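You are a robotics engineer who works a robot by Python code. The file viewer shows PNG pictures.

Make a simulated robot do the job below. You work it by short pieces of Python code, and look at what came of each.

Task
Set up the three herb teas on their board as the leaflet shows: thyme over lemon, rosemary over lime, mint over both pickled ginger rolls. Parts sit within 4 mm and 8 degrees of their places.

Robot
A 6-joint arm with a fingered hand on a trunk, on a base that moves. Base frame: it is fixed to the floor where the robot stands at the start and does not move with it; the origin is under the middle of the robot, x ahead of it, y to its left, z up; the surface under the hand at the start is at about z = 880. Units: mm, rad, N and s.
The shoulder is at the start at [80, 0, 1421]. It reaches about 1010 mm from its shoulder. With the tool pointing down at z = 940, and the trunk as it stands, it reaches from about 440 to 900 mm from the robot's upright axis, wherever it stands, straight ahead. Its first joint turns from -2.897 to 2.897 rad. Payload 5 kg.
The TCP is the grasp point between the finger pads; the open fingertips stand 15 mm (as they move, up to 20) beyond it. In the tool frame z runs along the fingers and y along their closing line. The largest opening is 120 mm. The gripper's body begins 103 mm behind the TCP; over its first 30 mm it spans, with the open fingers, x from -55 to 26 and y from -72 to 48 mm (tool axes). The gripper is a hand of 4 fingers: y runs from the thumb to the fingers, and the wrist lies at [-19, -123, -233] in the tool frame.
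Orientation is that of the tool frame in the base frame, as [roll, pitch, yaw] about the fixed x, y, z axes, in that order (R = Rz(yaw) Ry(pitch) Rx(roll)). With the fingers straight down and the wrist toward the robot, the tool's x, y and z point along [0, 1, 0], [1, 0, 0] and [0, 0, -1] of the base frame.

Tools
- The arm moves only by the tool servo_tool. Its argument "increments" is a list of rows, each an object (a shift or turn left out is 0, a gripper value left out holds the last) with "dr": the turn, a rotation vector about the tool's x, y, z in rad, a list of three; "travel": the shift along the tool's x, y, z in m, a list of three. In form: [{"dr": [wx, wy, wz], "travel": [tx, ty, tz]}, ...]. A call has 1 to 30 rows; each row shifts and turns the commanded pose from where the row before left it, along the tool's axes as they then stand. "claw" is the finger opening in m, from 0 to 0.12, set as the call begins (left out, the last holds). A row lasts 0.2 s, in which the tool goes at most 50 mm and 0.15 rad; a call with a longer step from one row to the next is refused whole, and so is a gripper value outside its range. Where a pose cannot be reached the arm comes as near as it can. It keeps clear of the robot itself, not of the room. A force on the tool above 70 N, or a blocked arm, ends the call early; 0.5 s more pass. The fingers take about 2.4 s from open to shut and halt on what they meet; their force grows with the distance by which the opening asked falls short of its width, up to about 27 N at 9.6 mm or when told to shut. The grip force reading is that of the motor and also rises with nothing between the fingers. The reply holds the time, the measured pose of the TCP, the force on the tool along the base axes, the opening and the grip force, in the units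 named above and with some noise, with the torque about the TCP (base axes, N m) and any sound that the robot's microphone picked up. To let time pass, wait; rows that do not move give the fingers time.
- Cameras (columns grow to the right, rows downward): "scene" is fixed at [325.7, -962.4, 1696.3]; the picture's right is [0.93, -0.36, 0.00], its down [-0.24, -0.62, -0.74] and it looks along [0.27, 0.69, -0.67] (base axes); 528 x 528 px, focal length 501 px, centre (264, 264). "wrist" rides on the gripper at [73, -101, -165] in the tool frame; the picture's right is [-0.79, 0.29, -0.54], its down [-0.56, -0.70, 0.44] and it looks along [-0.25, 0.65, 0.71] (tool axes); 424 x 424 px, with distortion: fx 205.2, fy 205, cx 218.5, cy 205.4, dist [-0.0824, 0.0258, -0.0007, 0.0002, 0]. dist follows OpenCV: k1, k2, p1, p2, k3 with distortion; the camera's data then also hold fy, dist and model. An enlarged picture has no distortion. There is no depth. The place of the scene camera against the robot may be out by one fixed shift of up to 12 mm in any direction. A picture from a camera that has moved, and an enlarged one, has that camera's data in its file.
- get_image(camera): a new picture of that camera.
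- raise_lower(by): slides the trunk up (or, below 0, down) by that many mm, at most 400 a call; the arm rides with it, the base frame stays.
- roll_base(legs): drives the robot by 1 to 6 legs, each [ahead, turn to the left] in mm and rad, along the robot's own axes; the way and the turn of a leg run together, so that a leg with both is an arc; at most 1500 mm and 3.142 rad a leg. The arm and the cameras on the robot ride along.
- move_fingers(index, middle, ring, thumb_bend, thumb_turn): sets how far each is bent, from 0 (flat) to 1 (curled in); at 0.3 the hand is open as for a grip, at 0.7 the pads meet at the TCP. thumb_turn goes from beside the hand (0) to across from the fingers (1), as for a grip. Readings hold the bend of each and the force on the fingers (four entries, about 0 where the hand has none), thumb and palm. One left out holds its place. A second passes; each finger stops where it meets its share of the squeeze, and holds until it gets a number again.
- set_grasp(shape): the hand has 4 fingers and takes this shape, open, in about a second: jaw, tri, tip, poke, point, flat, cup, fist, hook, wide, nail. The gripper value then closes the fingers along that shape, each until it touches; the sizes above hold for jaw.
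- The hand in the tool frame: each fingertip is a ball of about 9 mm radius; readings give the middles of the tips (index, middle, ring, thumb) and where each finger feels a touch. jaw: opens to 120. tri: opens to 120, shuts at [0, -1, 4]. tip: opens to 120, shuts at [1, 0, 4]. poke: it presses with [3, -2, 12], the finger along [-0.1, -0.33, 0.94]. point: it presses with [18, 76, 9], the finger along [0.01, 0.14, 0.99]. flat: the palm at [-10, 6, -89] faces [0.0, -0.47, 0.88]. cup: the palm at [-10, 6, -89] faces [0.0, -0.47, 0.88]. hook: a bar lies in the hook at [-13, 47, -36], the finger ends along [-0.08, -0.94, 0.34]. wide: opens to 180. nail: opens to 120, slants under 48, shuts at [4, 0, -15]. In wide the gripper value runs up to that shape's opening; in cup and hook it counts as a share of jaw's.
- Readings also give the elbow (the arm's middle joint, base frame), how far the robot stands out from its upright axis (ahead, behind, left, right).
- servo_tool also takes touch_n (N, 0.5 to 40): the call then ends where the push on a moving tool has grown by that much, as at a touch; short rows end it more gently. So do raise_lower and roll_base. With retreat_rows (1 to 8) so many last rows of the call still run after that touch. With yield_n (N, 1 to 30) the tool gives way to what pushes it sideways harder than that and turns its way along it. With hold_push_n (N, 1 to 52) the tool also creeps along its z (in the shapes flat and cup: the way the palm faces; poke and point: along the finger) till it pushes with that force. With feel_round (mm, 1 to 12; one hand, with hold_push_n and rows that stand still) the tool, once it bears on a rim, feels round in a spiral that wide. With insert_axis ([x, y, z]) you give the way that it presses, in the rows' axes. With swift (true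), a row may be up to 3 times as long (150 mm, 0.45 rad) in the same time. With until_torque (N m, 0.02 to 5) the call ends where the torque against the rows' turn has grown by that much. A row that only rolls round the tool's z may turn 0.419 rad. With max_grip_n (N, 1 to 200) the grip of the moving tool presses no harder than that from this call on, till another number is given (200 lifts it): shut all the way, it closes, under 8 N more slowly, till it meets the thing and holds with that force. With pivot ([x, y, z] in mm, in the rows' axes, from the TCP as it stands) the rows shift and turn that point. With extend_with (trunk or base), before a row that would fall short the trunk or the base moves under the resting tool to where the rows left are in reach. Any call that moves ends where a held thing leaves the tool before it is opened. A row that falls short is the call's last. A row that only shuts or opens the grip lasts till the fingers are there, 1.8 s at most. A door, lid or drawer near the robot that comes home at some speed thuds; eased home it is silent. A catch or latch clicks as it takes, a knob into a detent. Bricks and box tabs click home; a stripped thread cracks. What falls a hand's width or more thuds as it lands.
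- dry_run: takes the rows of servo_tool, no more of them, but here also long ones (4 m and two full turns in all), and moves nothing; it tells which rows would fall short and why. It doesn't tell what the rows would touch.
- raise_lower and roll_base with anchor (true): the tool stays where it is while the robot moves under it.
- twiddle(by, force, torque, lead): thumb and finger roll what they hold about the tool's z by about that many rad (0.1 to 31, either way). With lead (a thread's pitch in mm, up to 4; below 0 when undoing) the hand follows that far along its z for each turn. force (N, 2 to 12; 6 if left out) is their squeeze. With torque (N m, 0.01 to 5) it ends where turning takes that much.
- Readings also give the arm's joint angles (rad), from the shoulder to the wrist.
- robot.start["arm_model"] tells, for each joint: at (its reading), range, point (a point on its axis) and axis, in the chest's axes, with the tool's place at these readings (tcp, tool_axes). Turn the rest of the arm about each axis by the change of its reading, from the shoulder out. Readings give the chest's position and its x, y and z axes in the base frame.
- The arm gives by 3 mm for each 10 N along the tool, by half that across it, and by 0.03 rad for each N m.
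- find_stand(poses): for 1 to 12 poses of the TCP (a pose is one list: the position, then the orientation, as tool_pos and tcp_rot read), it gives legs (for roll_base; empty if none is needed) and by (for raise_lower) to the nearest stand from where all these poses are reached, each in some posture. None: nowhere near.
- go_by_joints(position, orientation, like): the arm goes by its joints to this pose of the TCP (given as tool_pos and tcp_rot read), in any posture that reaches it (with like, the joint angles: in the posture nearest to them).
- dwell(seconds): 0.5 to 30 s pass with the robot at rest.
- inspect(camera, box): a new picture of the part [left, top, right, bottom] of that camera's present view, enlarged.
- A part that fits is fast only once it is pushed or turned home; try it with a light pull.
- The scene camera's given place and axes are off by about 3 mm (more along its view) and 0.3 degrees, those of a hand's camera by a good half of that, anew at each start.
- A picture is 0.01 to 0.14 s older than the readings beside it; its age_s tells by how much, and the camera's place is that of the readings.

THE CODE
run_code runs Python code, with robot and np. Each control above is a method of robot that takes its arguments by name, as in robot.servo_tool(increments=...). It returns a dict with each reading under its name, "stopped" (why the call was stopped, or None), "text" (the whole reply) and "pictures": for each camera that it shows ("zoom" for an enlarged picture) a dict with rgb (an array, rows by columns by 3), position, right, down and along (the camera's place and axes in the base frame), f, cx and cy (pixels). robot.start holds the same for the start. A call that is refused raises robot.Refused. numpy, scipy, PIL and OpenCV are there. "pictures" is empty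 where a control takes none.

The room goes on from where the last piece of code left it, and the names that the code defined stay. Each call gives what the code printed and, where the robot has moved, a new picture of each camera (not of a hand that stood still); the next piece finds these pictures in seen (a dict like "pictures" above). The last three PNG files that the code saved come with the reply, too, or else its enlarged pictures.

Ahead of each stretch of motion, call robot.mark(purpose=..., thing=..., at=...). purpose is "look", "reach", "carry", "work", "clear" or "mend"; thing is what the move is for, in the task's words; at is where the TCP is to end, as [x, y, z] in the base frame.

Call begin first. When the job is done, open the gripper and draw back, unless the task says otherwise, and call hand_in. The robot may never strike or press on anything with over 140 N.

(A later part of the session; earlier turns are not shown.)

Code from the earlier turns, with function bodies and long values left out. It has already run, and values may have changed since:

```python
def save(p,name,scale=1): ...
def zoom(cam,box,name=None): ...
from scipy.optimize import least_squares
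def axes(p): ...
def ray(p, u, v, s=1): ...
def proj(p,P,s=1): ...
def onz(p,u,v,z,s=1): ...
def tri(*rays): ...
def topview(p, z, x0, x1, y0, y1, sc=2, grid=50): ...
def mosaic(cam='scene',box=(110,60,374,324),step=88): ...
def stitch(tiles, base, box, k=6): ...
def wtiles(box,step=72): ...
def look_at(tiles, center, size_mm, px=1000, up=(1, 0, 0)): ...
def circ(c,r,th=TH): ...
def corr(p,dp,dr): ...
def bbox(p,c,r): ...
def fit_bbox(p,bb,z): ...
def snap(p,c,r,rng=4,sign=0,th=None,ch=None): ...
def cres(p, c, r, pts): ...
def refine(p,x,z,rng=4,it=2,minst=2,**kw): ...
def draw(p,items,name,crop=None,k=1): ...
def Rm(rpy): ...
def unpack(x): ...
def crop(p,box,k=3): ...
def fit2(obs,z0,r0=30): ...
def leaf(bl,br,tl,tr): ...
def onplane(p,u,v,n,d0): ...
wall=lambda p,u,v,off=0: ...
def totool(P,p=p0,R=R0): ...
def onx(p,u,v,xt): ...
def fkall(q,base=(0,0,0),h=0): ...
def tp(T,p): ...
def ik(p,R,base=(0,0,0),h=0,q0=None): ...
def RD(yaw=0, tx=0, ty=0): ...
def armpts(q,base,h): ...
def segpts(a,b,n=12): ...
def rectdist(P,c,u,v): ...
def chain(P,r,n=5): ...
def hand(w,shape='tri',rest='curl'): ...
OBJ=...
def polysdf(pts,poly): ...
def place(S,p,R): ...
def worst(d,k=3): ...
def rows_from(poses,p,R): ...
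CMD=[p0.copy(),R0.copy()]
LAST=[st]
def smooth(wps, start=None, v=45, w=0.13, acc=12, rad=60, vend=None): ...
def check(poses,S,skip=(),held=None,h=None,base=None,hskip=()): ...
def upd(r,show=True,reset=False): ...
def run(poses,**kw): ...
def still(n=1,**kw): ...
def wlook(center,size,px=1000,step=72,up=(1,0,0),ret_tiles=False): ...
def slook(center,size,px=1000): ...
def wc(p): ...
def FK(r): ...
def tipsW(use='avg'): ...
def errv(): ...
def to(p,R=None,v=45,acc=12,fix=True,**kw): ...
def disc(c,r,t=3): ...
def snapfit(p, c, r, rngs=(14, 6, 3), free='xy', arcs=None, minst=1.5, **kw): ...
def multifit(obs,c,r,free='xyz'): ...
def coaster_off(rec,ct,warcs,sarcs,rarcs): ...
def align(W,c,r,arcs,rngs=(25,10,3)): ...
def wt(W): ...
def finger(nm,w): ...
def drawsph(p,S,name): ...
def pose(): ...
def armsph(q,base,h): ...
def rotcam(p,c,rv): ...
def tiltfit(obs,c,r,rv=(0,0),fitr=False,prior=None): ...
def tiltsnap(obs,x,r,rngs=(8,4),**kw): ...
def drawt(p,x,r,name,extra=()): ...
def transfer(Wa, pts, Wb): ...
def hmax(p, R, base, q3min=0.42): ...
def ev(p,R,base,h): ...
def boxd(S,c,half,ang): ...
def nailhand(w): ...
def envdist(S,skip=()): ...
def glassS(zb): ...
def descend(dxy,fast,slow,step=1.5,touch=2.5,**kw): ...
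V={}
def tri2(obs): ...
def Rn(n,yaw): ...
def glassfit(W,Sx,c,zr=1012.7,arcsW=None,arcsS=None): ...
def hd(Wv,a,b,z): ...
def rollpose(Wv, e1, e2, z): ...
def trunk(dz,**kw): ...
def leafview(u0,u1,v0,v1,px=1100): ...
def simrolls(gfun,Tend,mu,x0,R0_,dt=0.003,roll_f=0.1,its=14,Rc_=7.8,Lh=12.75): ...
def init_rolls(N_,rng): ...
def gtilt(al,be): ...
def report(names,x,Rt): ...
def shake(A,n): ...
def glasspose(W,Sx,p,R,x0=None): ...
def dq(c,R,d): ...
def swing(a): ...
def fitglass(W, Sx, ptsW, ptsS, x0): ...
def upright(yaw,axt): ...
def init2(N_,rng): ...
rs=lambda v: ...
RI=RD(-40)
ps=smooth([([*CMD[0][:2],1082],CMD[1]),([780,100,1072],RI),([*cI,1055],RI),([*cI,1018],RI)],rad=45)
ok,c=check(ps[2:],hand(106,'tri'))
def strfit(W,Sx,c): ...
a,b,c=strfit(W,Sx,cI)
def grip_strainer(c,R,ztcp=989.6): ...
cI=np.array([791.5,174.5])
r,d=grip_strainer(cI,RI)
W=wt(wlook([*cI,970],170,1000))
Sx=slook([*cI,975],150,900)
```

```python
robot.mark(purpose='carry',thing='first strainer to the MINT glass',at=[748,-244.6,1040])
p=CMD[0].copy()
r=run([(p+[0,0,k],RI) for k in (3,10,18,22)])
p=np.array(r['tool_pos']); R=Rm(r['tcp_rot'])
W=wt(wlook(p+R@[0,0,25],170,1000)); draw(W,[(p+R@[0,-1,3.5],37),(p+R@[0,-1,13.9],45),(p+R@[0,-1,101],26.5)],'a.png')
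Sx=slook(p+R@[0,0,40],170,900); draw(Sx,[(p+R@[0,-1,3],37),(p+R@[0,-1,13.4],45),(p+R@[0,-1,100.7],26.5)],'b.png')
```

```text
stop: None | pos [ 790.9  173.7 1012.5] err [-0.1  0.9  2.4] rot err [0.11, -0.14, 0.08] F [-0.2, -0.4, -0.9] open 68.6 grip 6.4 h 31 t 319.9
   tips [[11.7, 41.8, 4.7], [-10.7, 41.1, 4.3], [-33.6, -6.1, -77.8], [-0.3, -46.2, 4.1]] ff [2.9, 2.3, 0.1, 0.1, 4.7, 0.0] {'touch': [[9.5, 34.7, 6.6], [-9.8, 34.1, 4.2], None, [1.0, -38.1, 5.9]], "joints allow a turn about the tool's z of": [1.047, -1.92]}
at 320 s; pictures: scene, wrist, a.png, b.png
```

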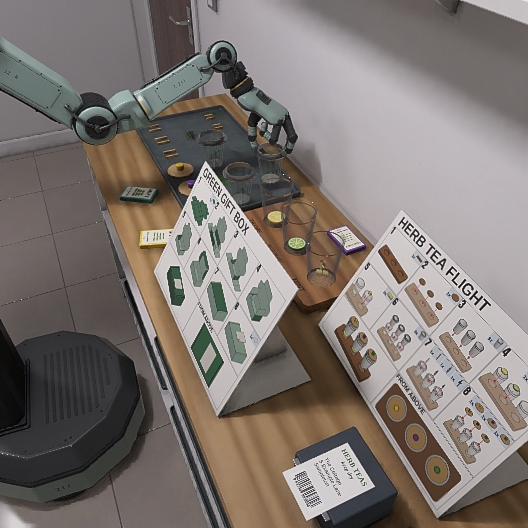

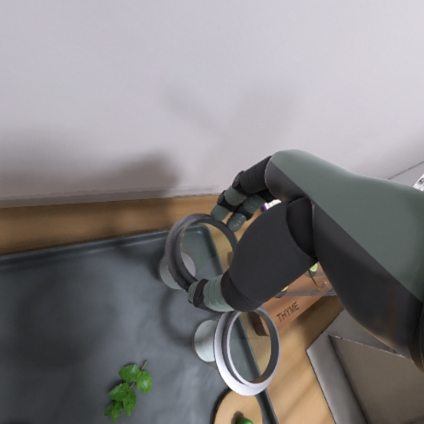

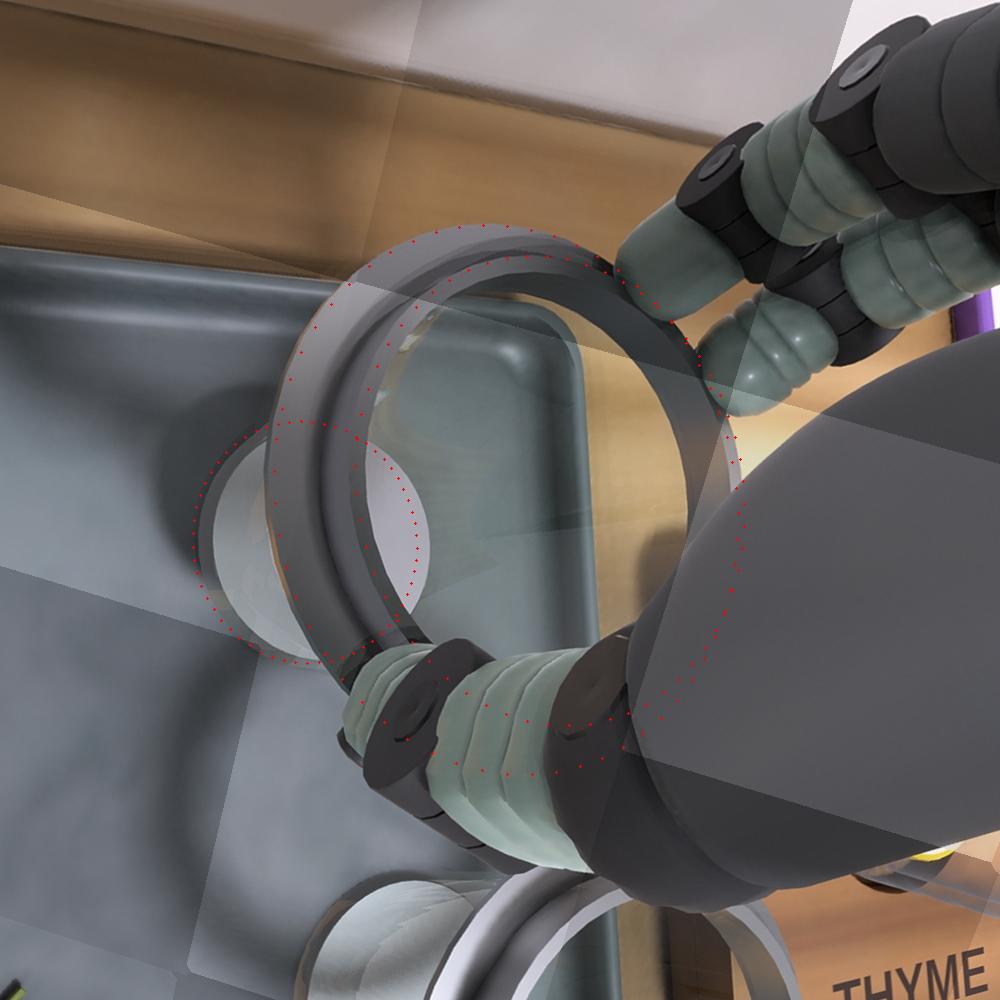

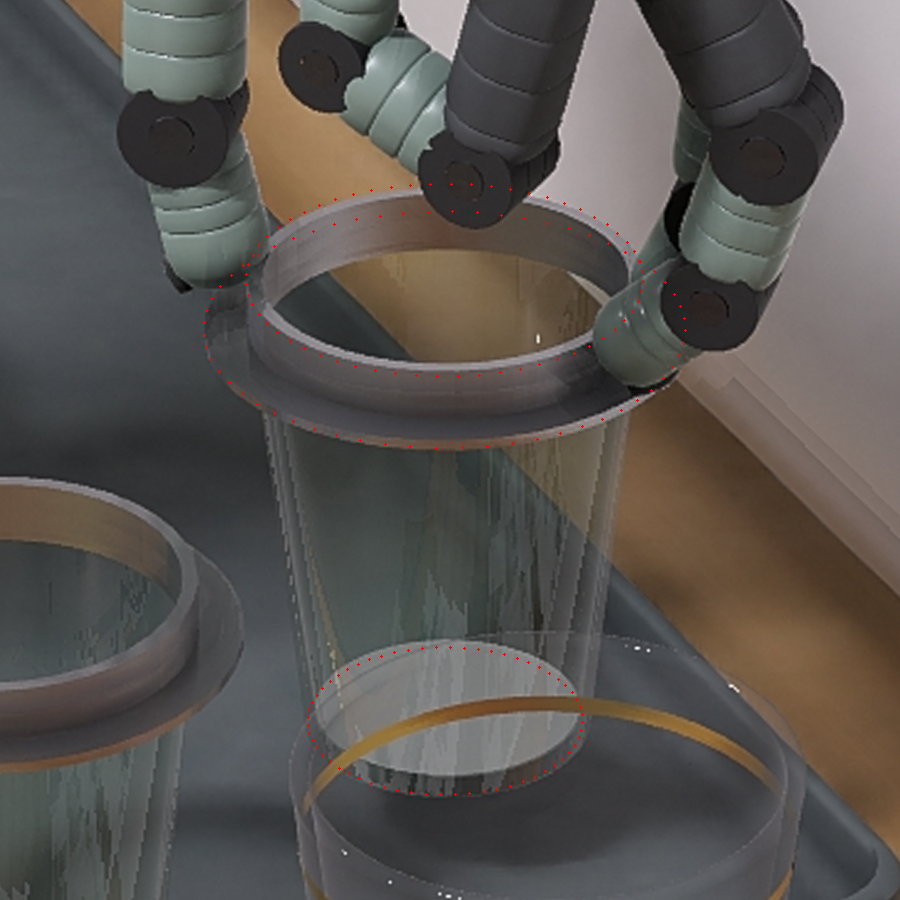

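```python
SS=np.array([[rr*np.cos(a),rr*np.sin(a)-1,zz,3] for zz,rr in ((98,23.5),(70,27),(40,30.5),(15,42)) for a in np.arange(0,6.28,0.3)])
def carry_strainer(name,gn,c,Rp_,zc=1146):
    OBJ.pop(name,None); OBJ[gn][0]='go'
    T=np.r_[np.array(c)-(Rp_@[0,-1,0])[:2],1055]
    ps=smooth([([*CMD[0][:2],zc],CMD[1]),([*T[:2],zc],Rp_),(T,Rp_)],rad=28,v=42,acc=11)
    ok,c_=check(ps,hand(70,'tri'),held=SS)
    if ok and c_>1.5:
        r=run(ps)
        if not r['stopped']:
            p=np.array(r['tool_pos']); R=Rm(r['tcp_rot'])
            W=wt(wlook(p+R@[0,0,35],170,1000)); draw(W,[(p+R@[0,-1,14.5],45),(np.r_[c,1012],41)],'a.png')
            Sx=slook(p+R@[0,0,60],190,900); draw(Sx,[(p+R@[0,-1,14],45),(p+R@[0,-1,101.3],26.5),(np.r_[c,1012.7],41)],'b.png')
            print('offset',np.r_[c]-(p+R@[0,-1,14])[:2]); return W,Sx
    return None,None
W,Sx=carry_strainer('iC','G3',[747.9,-244.6],RD(-30))
```

```text
rows 19 ikerr 0.0 q3min 0.93 q5max 1.73 dq 0.10 [('held-G3', 4.2), ('G3', 15.8), ('held-G2', 19.0), ('held-G1', 19.0)]
stop: None | pos [ 749.8 -245.  1057.2] err [1.  0.1 2.2] rot err [0.18, -0.14, -0.18] F [-0.1, 0.3, -1.4] open 68.1 grip 6.0 h 32 t 324.1
   tips [[11.7, 41.8, 4.7], [-10.7, 41.1, 4.3], [-33.6, -6.1, -77.8], [0.5, -44.3, 4.7]] ff [2.8, 2.0, 0.0, 0.0, 3.9, 0.0] {'touch': [[9.3, 34.7, 5.6], [-10.5, 34.1, 6.1], None, [2.5, -37.5, 6.9]], "joints allow a turn about the tool's z of": [1.047, -0.524]}
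offset [-1.1 -0.1]
at 324 s; pictures: scene, wrist, a.png, b.png
```

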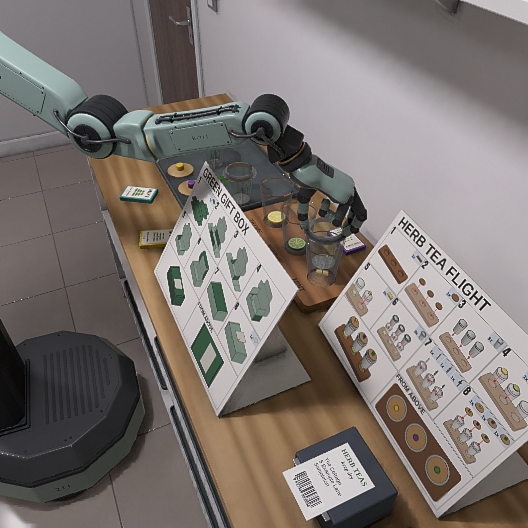

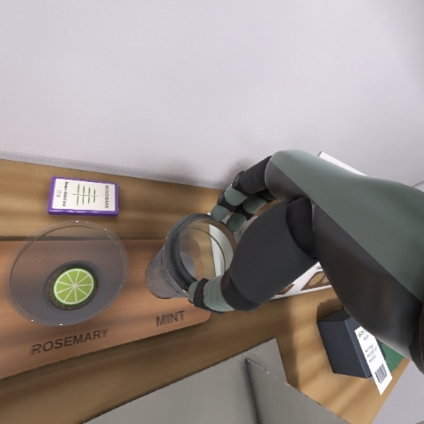

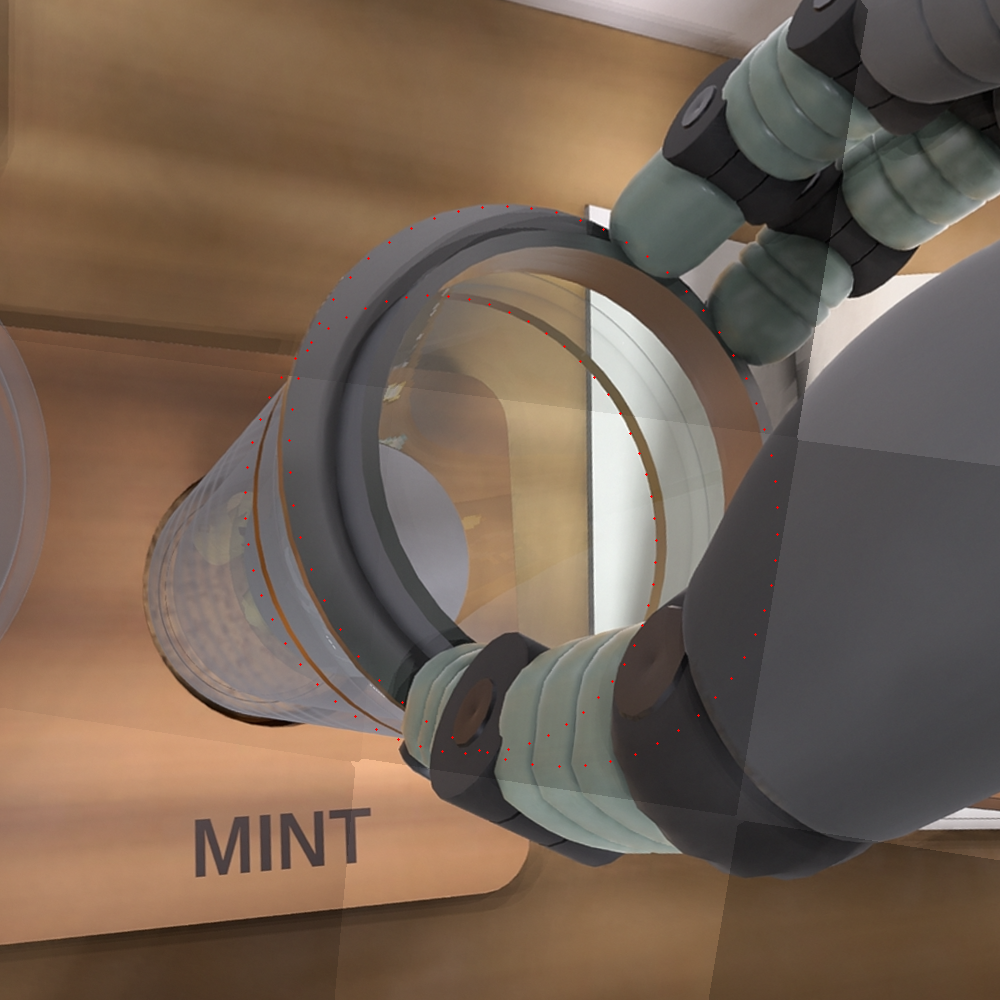

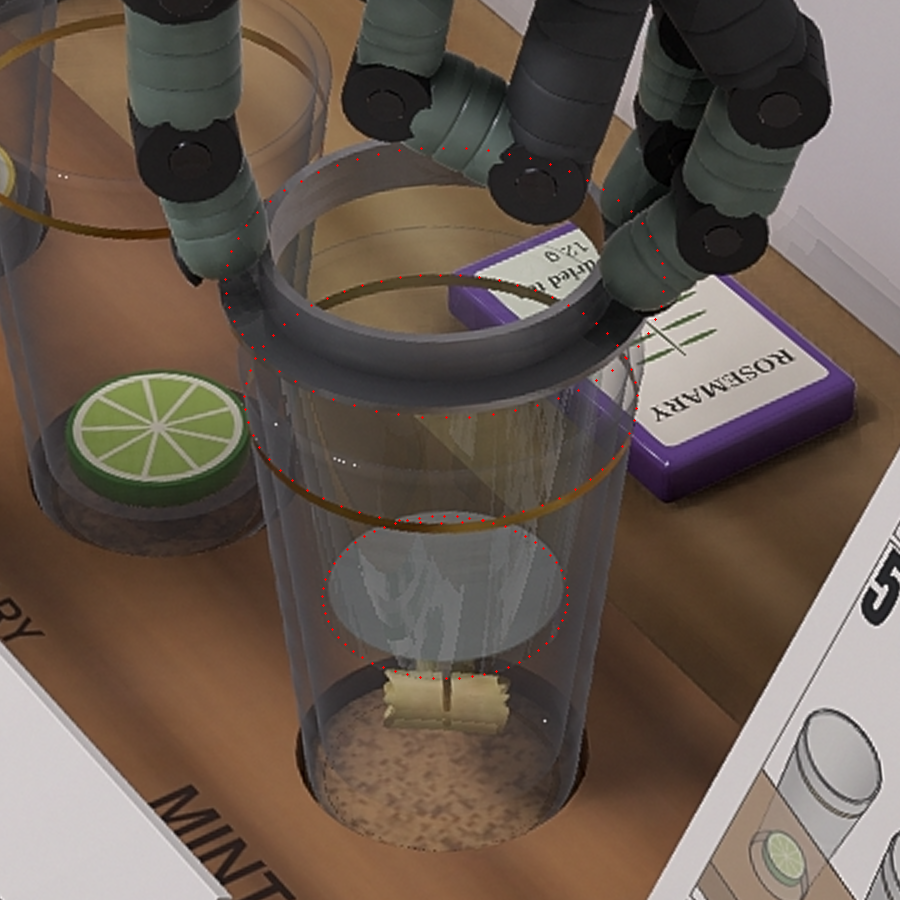

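```python
def stroff(W,c):
    p,R=W['tool']; f=snapfit(W,p+R@[1,-1,14.5],45,rngs=(14,6,3),free='xy',arcs=[(30,190)]); g=snapfit(W,[*c,1012.3],41,rngs=(16,8,4),free='xy',arcs=[(80,170),(-100,-10)])
    print('flange',f[::2],'glass',g[::2]); return g[0][:2]-f[0][:2]
d=stroff(W,[747.9,-244.6]); print(d)
if np.abs(d).max()<4.5:
    r=descend(d*0.75,10,12,touch=2.0)
    Sx=slook([747.9,-244.6,985],170,1000); draw(Sx,[(np.r_[747.9,-244.6,1027.5],45),(np.r_[747.9,-244.6,1012.7],41)],'b.png')
```

```text
flange (array([ 748.3, -242.8, 1042.7,   45. ]), (67, 107, 0.83)) glass (array([ 748.4, -245.8, 1012.3,   41. ]), (48, 120, 0.42))
[ 0.1 -3. ]
stop: stopped in row 2: the held thing left the tool; the commanded pose is now the measured one | pos [ 749.  -244.7 1055.2] err [0. 0. 0.] rot err [0.0, 0.0, 0.0] F [0.0, -0.1, 0.0] open 50.0 grip 5.8 h 32 t 324.9
   tips [[10.6, 33.9, 4.8], [-11.0, 35.1, 4.4], [-32.7, -7.9, -69.8], [-0.2, -32.3, 2.6]] ff [0.0, 0.0, 0.0, 0.0, 0.1, 0.0] {"joints allow a turn about the tool's z of": [1.047, -0.524], 'stopped in row 2': 'the held thing left the tool; the commanded pose is now the measured one'}
at 325 s; pictures: scene, wrist, b.png
```

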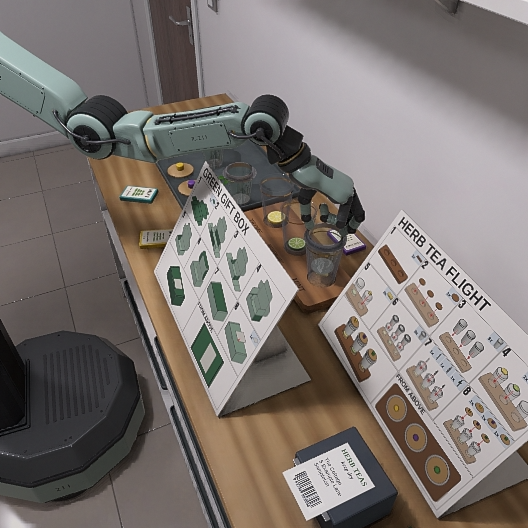

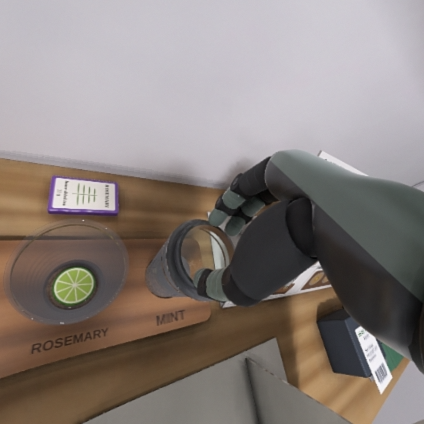

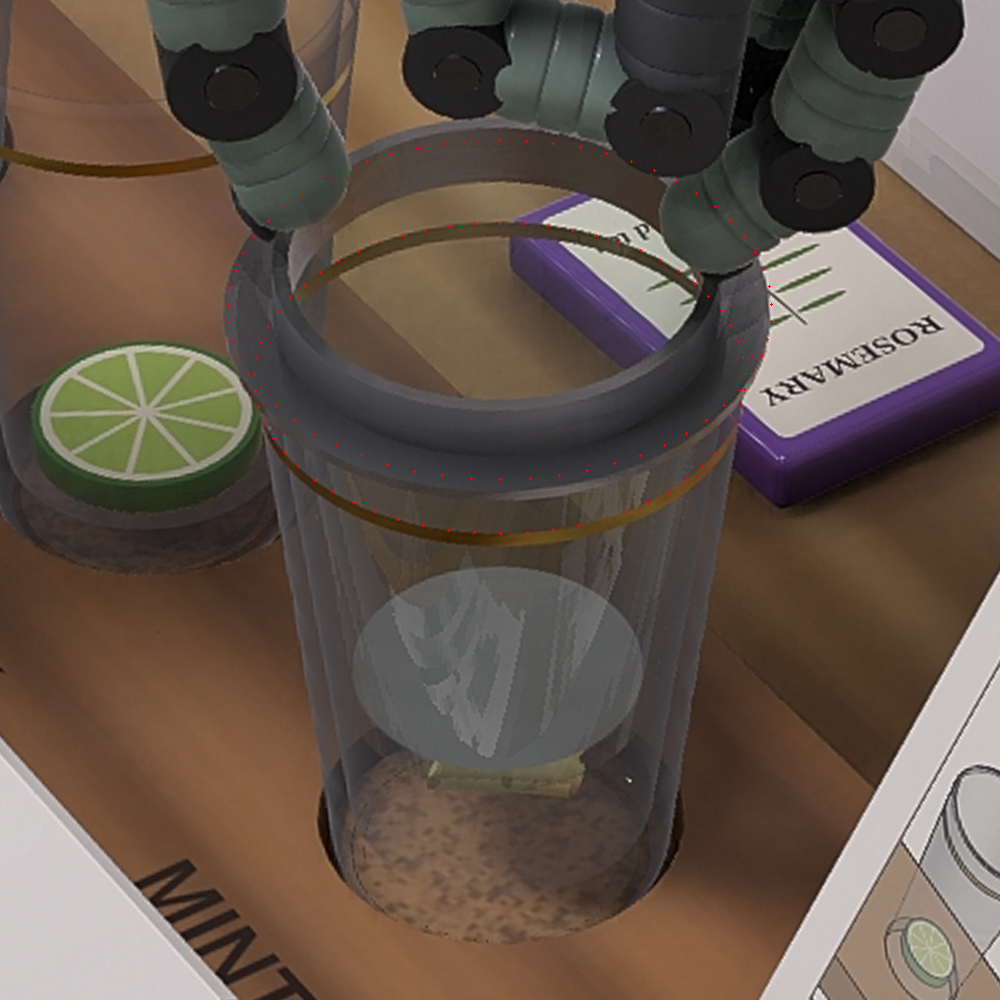

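```python
cG3=np.array([747.9,-244.6])
W=wt(wlook(np.r_[cG3,1010],150,1000))
def seat(Sx,W,c,arcW=[(40,190)]):
    g=snapfit(Sx,[*c,1012.7],41,rngs=(12,5),arcs=[(190,300)]); print('glass',g[::2])
    x,e=tiltsnap([(Sx,[(180,310)])]+([(W,arcW)] if W is not None else []),np.r_[c,1026.5,0,0],45,rngs=(14,6,3)); print('flange',x[:3],np.degrees(x[3:]).round(1),e)
    b=snapfit(Sx,[*c,944.5],26,rngs=(20,8,3),free='xyr'); print('bottom disc',b[::2]); return x
x=seat(Sx,W,cG3); drawt(W,x,45,'a.png'); drawt(Sx,x,45,'b.png')
Sz=slook([*cG3,930],80,900); save(Sz,'c.png')
```

```text
glass (array([ 747.8, -244.7, 1012.7,   41. ]), (72, 74, 0.37))
flange [ 748.  -245.6 1025.7] [-1.3 -1.9] 1.58
bottom disc (array([ 749. , -242.1,  944.5,   25.8]), (77, 180, 0.88))
at 325 s; pictures: a.png, b.png, c.png
```

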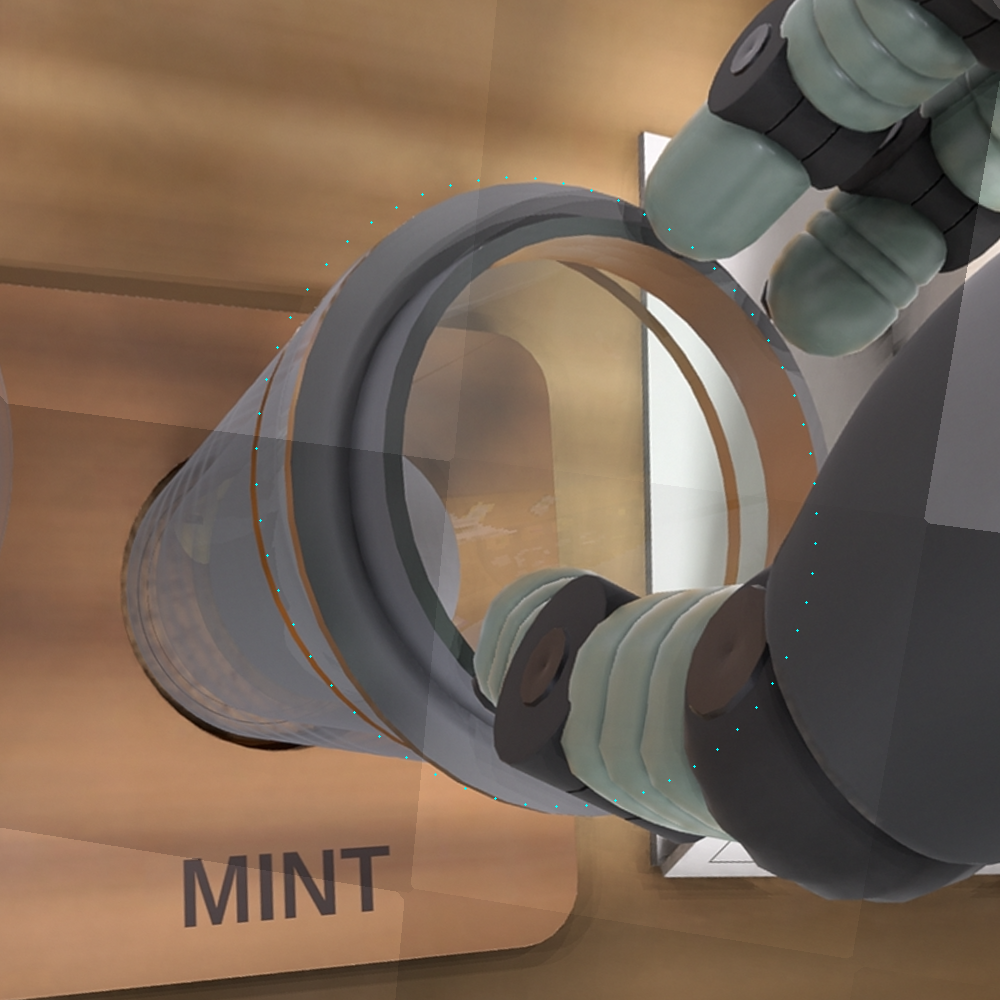

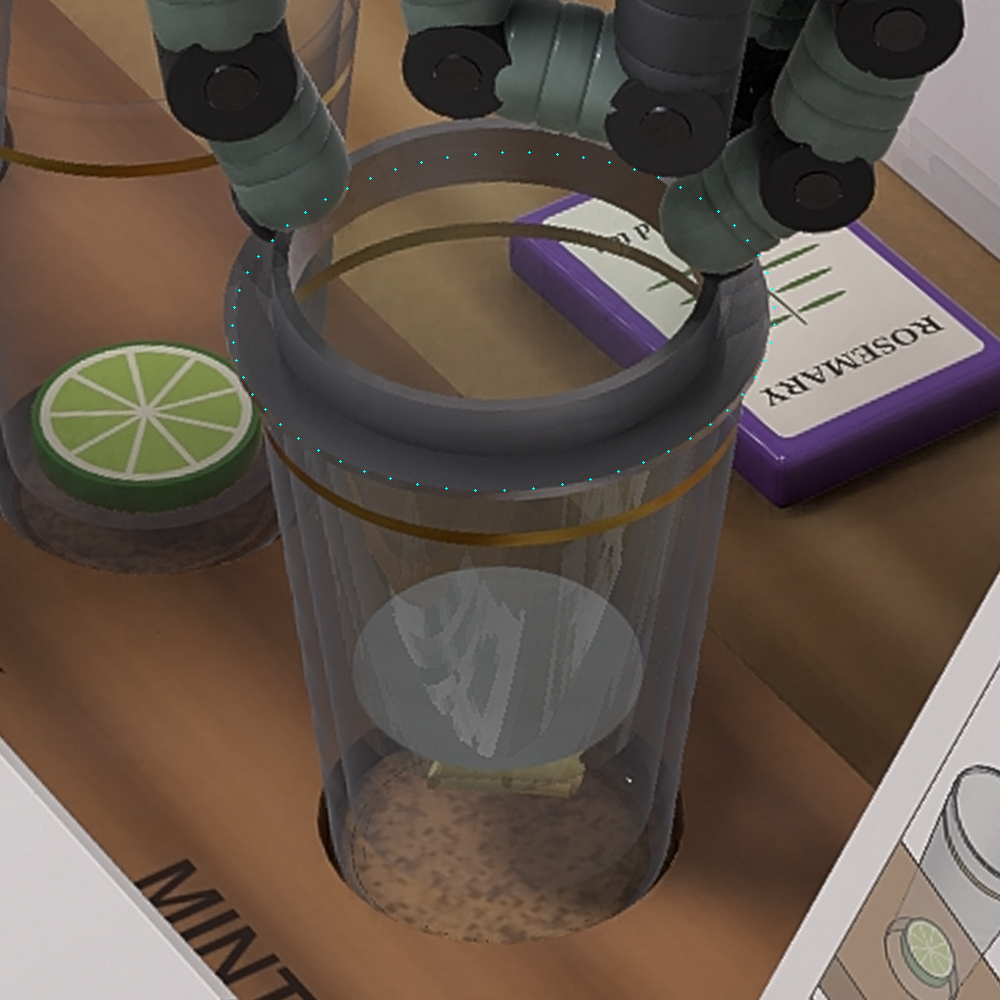

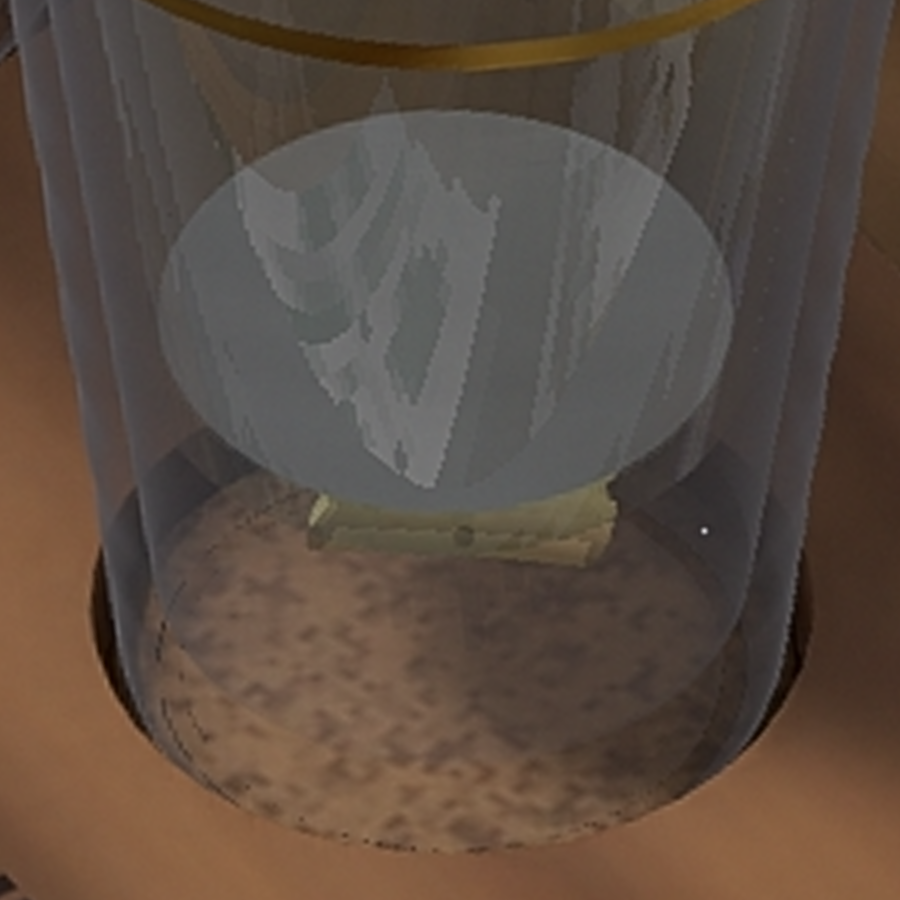

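```python
def fitbody(obs,spec,x0):
    def f(x):
        o=[]
        for p,pts in obs:
            q=rotcam(p,x[:3],x[3:5])
            for k,(dz,rr) in spec.items():
                P_=np.array([u[1:] for u in pts if u[0]==k],float)
                if len(P_): o.append(cres(q,x[:3]+[0,0,dz],rr,P_))
        return np.concatenate(o)
    s=least_squares(f,x0,loss='soft_l1',x_scale=[1,1,1,.02,.02]); return s.x,s.fun.round(1)
SPI={'f':(0,45.1),'c':(10.4,37.2),'b':(-82.5,26)}
pS=[('c',272,275),('c',723,275),('c',500,118),('c',500,411),('f',224,310),('f',771,310),('f',500,492),('b',354,668),('b',642,668),('b',498,567),('b',498,767)]
x,res=fitbody([(Sx,pS)],SPI,np.r_[cG3,1027.5,0,0]); print('scene',x[:3],np.degrees(x[3:]).round(1),res)
pW=[('f',293,460),('f',320,320),('f',400,228),('f',530,183),('f',320,650),('f',400,745),('f',500,800),('c',385,470),('c',410,350),('c',480,258),('c',570,218),('c',410,600),('c',828,460)]
xw,res=fitbody([(W,pW)],SPI,np.r_[cG3,1027.5,0,0]); print('wrist',xw[:3],np.degrees(xw[3:]).round(1),res)
print(snapfit(W,[*cG3,1012.3],41,rngs=(16,8,4),free='xy',arcs=[(80,170),(-100,-10)])[::2])
# the same measure for a strainer on the tray
St=slook([687.7,137.9,950],170,1000); save(St,'a.png')
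```

```text
scene [ 747.3 -244.7 1027. ] [ 1.8 -1. ] [-1.3 -1.2 -0.1 -0.  -0.  -0.2 -0.3  5.4  4.7  1.3  5.6]
wrist [ 746.5 -248.4 1027.5] [ 3.7 -5.6] [  1.   -7.5  -1.4   4.3 -10.   -0.6   5.    0.2   0.4   1.   -0.3   0.4  -0.4]
(array([ 748.5, -246. , 1012.3,   41. ]), (95, 120, 0.29))
at 325 s; pictures: a.png
```

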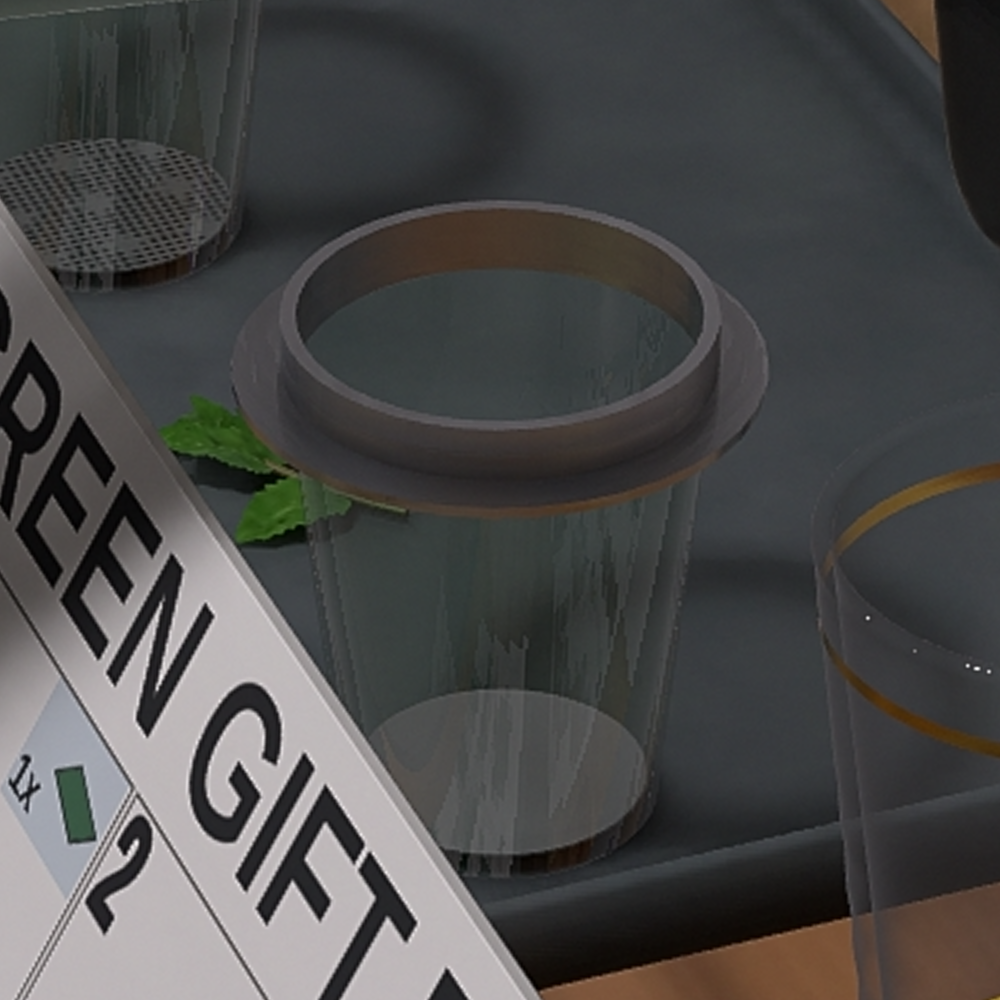

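```python
Wz=wt(wlook(np.r_[cG3,925],80,1000)); im=Wz['rgb'].astype(float); im=np.clip((im-60)*3.0,0,255).astype(np.uint8); save(im,'a.png')
im=Sz['rgb'].astype(float); im=np.clip((im-40)*3.0,0,255).astype(np.uint8); save(im,'b.png')
```

```text
at 325 s; pictures: a.png, b.png
```

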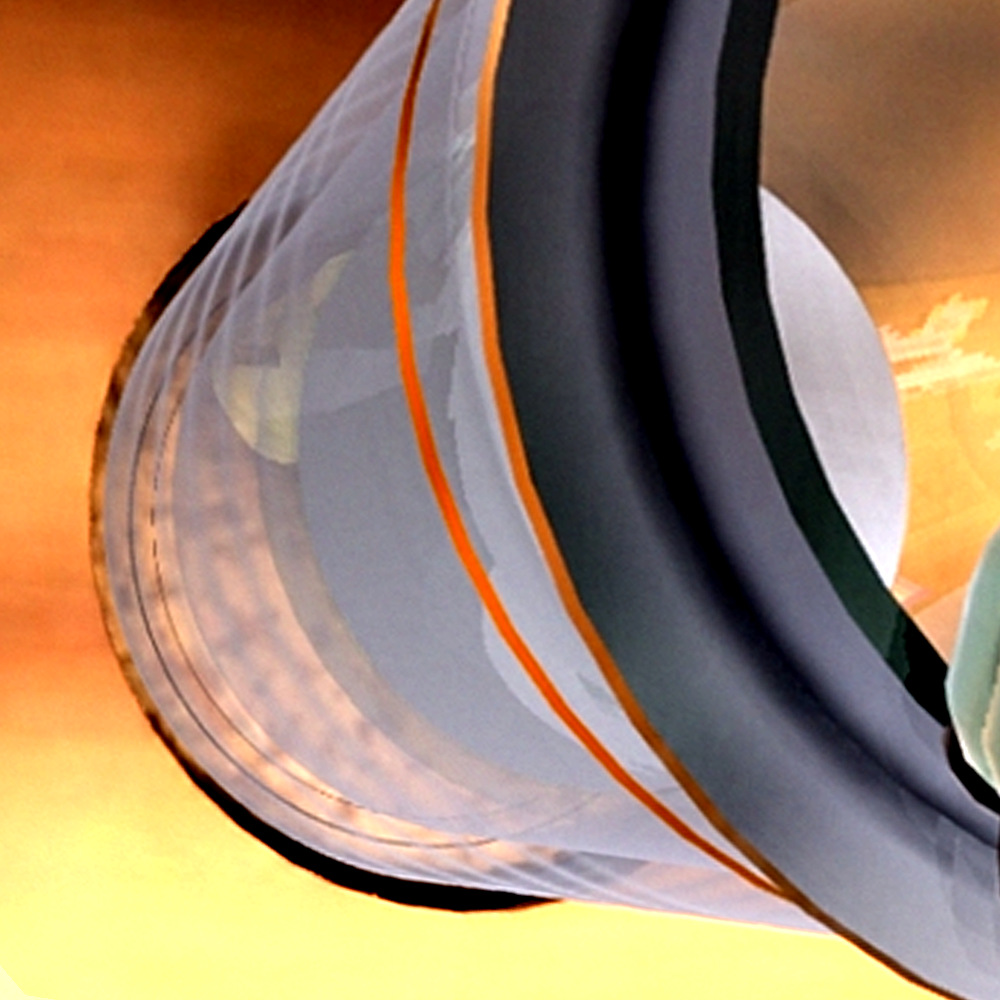

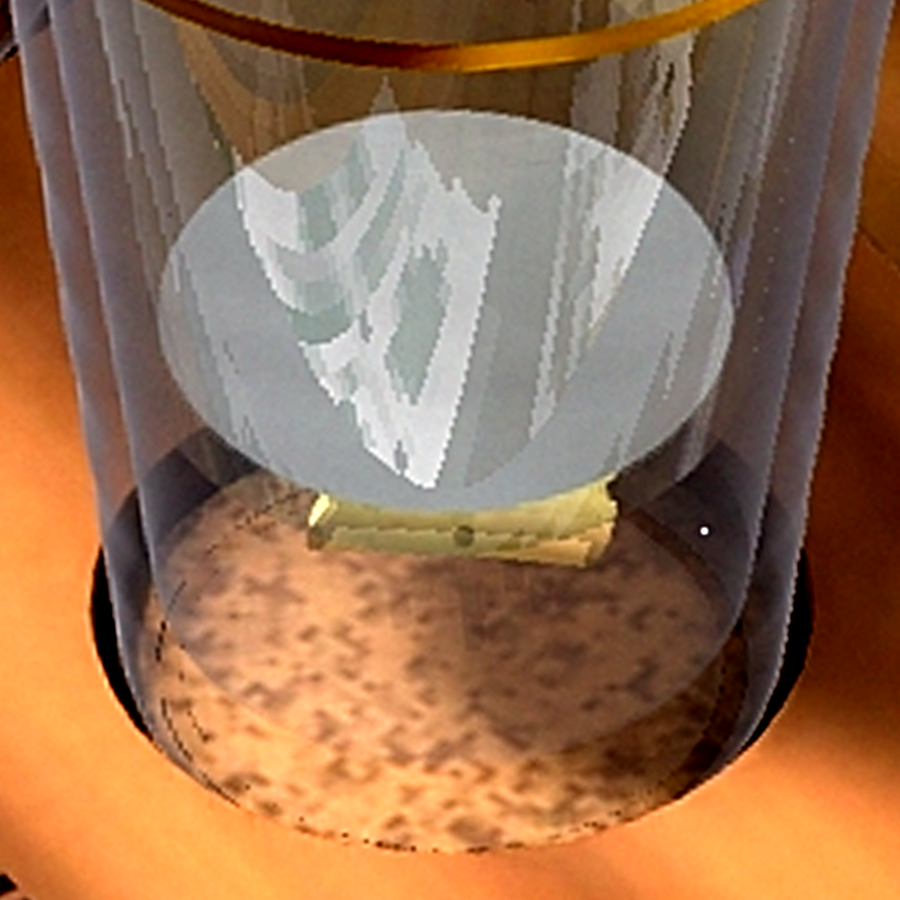

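```python
OBJ['I3']=['io',747.3,-245.2,941.5]; OBJ['G3'][0]='g'
cI=np.array([687.7,137.9]); RI=RD(-25)
ps=smooth([([*CMD[0][:2],1078],CMD[1]),([700,70,1068],RI),([*cI,1045],RI),([*cI,1012],RI)],rad=40)
ok,c=check(ps[1:],hand(106,'tri'))
print(worst(envdist(place(hand(106,'tri'),np.r_[cI,977],RI),('iB',)),3))
if ok and c>3:
    robot.mark(purpose='reach',thing='second strainer',at=[*cI,977])
    r=run(ps,claw=0.106)
    W=wt(wlook([*cI,970],170,1000)); draw(W,[([*cI,986.7],37),([*cI,976.3],45)],'a.png')
    Sx=slook([*cI,965],170,900); a,b,c=strfit(W,Sx,cI)
    V['mint'].append(wt(wlook([682,246,890],110,900)))
    V['lids'].append(wt(wlook([578,185,900],220,1000))); save(V['lids'][-1],'c.png')
```

```text
rows 13 ikerr 0.0 q3min 1.01 q5max 1.64 dq 0.15 [('iB', 24.5), ('I3', 25.6), ('G1', 26.6), ('G2', 33.0)]
[('G1', 52.8), ('trayedge', 56.5), ('board', 64.7)]
stop: None | pos [ 688.9  138.4 1012.1] err [1.2 0.5 0.1] rot err [-0.01, -0.03, -0.2] F [-0.8, 0.6, -0.3] open 106.5 grip 0.0 h 32 t 328.2
   tips [[11.4, 62.4, 5.2], [-11.0, 62.1, 4.9], [-32.8, -9.0, -65.5], [-0.8, -64.2, 3.9]] ff [0.0, 0.0, 0.0, 0.0, 0.0, 0.1] {"joints allow a turn about the tool's z of": [1.222, -2.269]}
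wrist flange xyz (array([687.8, 140. , 975.9,  45. ]), (77, 114, 0.5)) xy (array([687.9, 139.9, 975.5,  45. ]), (77, 114, 0.49)) scene collar (array([687.7, 138. , 987. ,  37.2]), (106, 107, 0.44))
at 328 s; pictures: scene, wrist, a.png, c.png
```

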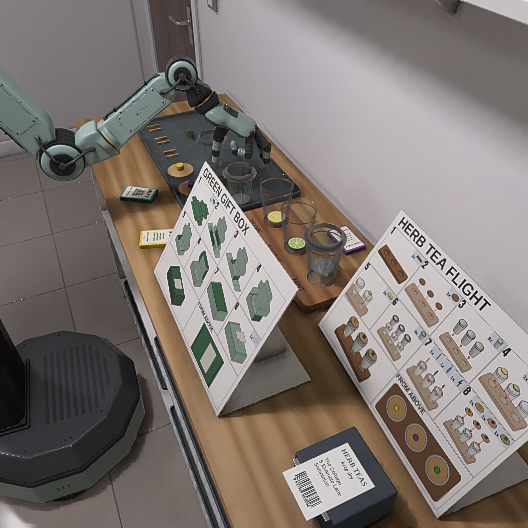

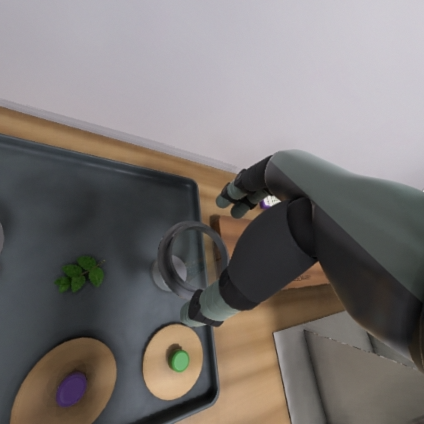

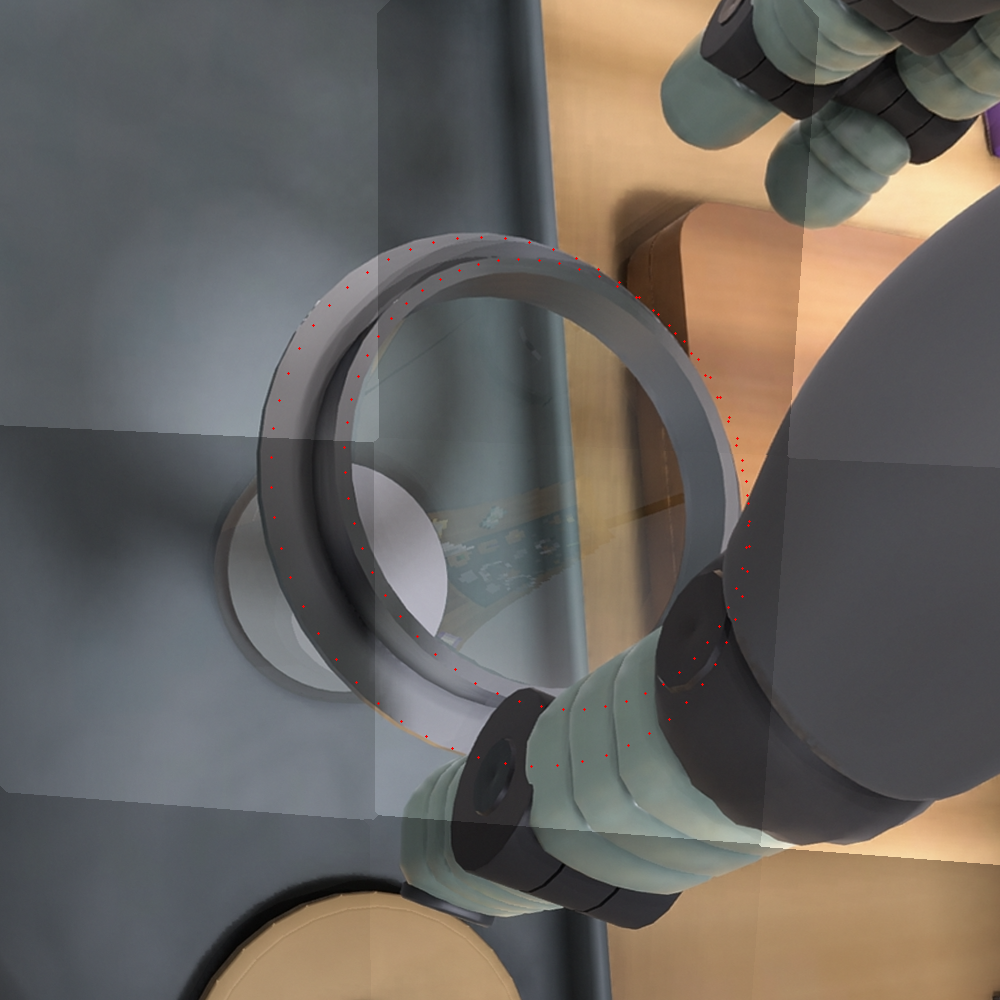

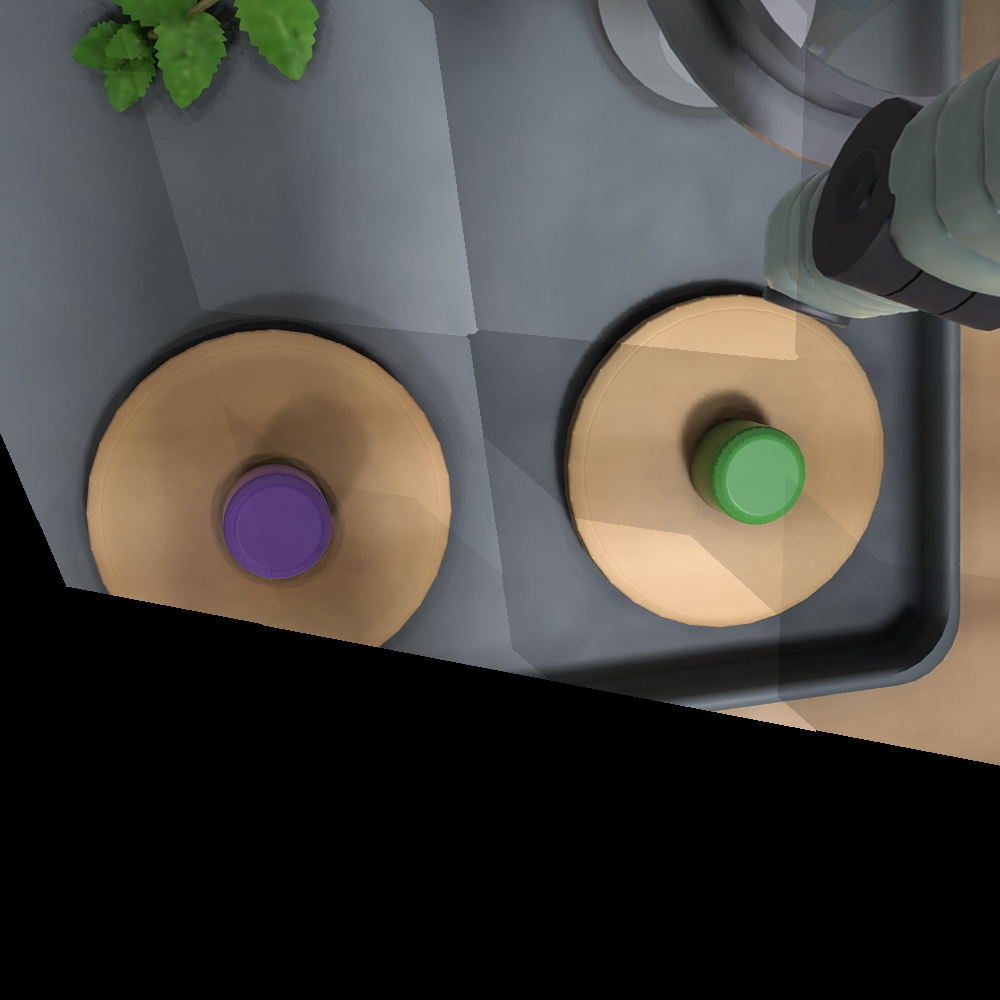

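```python
def grip_flange(c,R,ztcp=976.5):
    e=errv(); p1=np.r_[c[:2]-e[:2]*0.7,ztcp-e[2]*0.7]
    r=run(smooth([(p1,R)],v=14,acc=8),claw=0.104,touch_n=3)
    d=np.r_[c[:2],ztcp]-np.array(r['tool_pos']); print('left',d)
    if not r['stopped'] and np.abs(d[:2]).max()<3 and -1.8<d[2]<4:
        r=still(1,claw=0.07,max_grip_n=6); return r
cI=np.array([687.8,139.4])
r=grip_flange(cI,RI)
if r is not None and min(r['finger forces'][:2])>1:
    robot.mark(purpose='carry',thing='second strainer to the ROSEMARY glass',at=[740,-127,1028])
    p=CMD[0].copy(); r=run([(p+[0,0,k],RI) for k in (3,10,18,22)])
p=np.array(LAST[0]['tool_pos']); R=Rm(LAST[0]['tcp_rot'])
W=wt(wlook(p+R@[0,0,15],170,1000)); draw(W,[(p+R@[0,-1,-9.7],37),(p+R@[0,-1,0.7],45),(p+R@[0,-1,88],26.5)],'a.png')
Sx=slook(p+R@[0,0,30],170,900); draw(Sx,[(p+R@[0,-1,-10.4],37),(p+R@[0,-1,0],45),(p+R@[0,-1,87.3],26.5)],'b.png')
```

```text
stop: None | pos [686.2 140.8 978. ] err [-0.8  1.8  1.6] rot err [-0.01, -0.03, -0.2] F [-0.3, -0.2, -0.3] open 104.6 grip 0.0 h 32 t 330.1
   tips [[11.3, 60.1, 4.8], [-10.3, 61.3, 4.9], [-33.0, -8.2, -65.0], [-0.2, -62.2, 3.9]] ff [0.0, 0.0, 0.0, 0.1, 0.0, 0.0] {"joints allow a turn about the tool's z of": [1.396, -2.618]}
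left [ 1.6 -1.4 -1.5]
stop: None | pos [686.4 140.7 977.6] err [-0.6  1.6  1.2] rot err [-0.01, -0.03, -0.2] F [0.4, -0.3, 0.7] open 84.2 grip 5.8 h 32 t 331.4
   tips [[11.8, 51.3, 4.3], [-12.3, 51.1, 5.0], [-32.7, -7.8, -71.5], [0.2, -51.9, 3.2]] ff [2.4, 2.7, 0.0, 0.0, 4.9, 0.0] {'mean force': [0.28, 0.1, -0.01], 'touch': [[10.1, 44.5, 4.4], [-9.5, 44.2, 5.4], None, [0.8, -43.9, 4.6]], "joints allow a turn about the tool's z of": [1.396, -2.618]}
stop: stopped in row 4: the held thing left the tool; the commanded pose is now the measured one | pos [ 687.5  140.4 1000.2] err [0. 0. 0.] rot err [0.0, 0.0, 0.0] F [0.7, -0.2, -0.6] open 69.8 grip 6.3 h 32 t 333.1
   tips [[10.6, 45.7, 4.5], [-12.2, 44.6, 5.0], [-33.0, -8.4, -66.2], [1.2, -42.8, 3.6]] ff [0.0, 0.0, 0.0, 0.0, 0.1, 0.0] {"joints allow a turn about the tool's z of": [1.222, -2.618], 'stopped in row 4': 'the held thing left the tool; the commanded pose is now the measured one'}
at 333 s; pictures: scene, wrist, a.png, b.png
```

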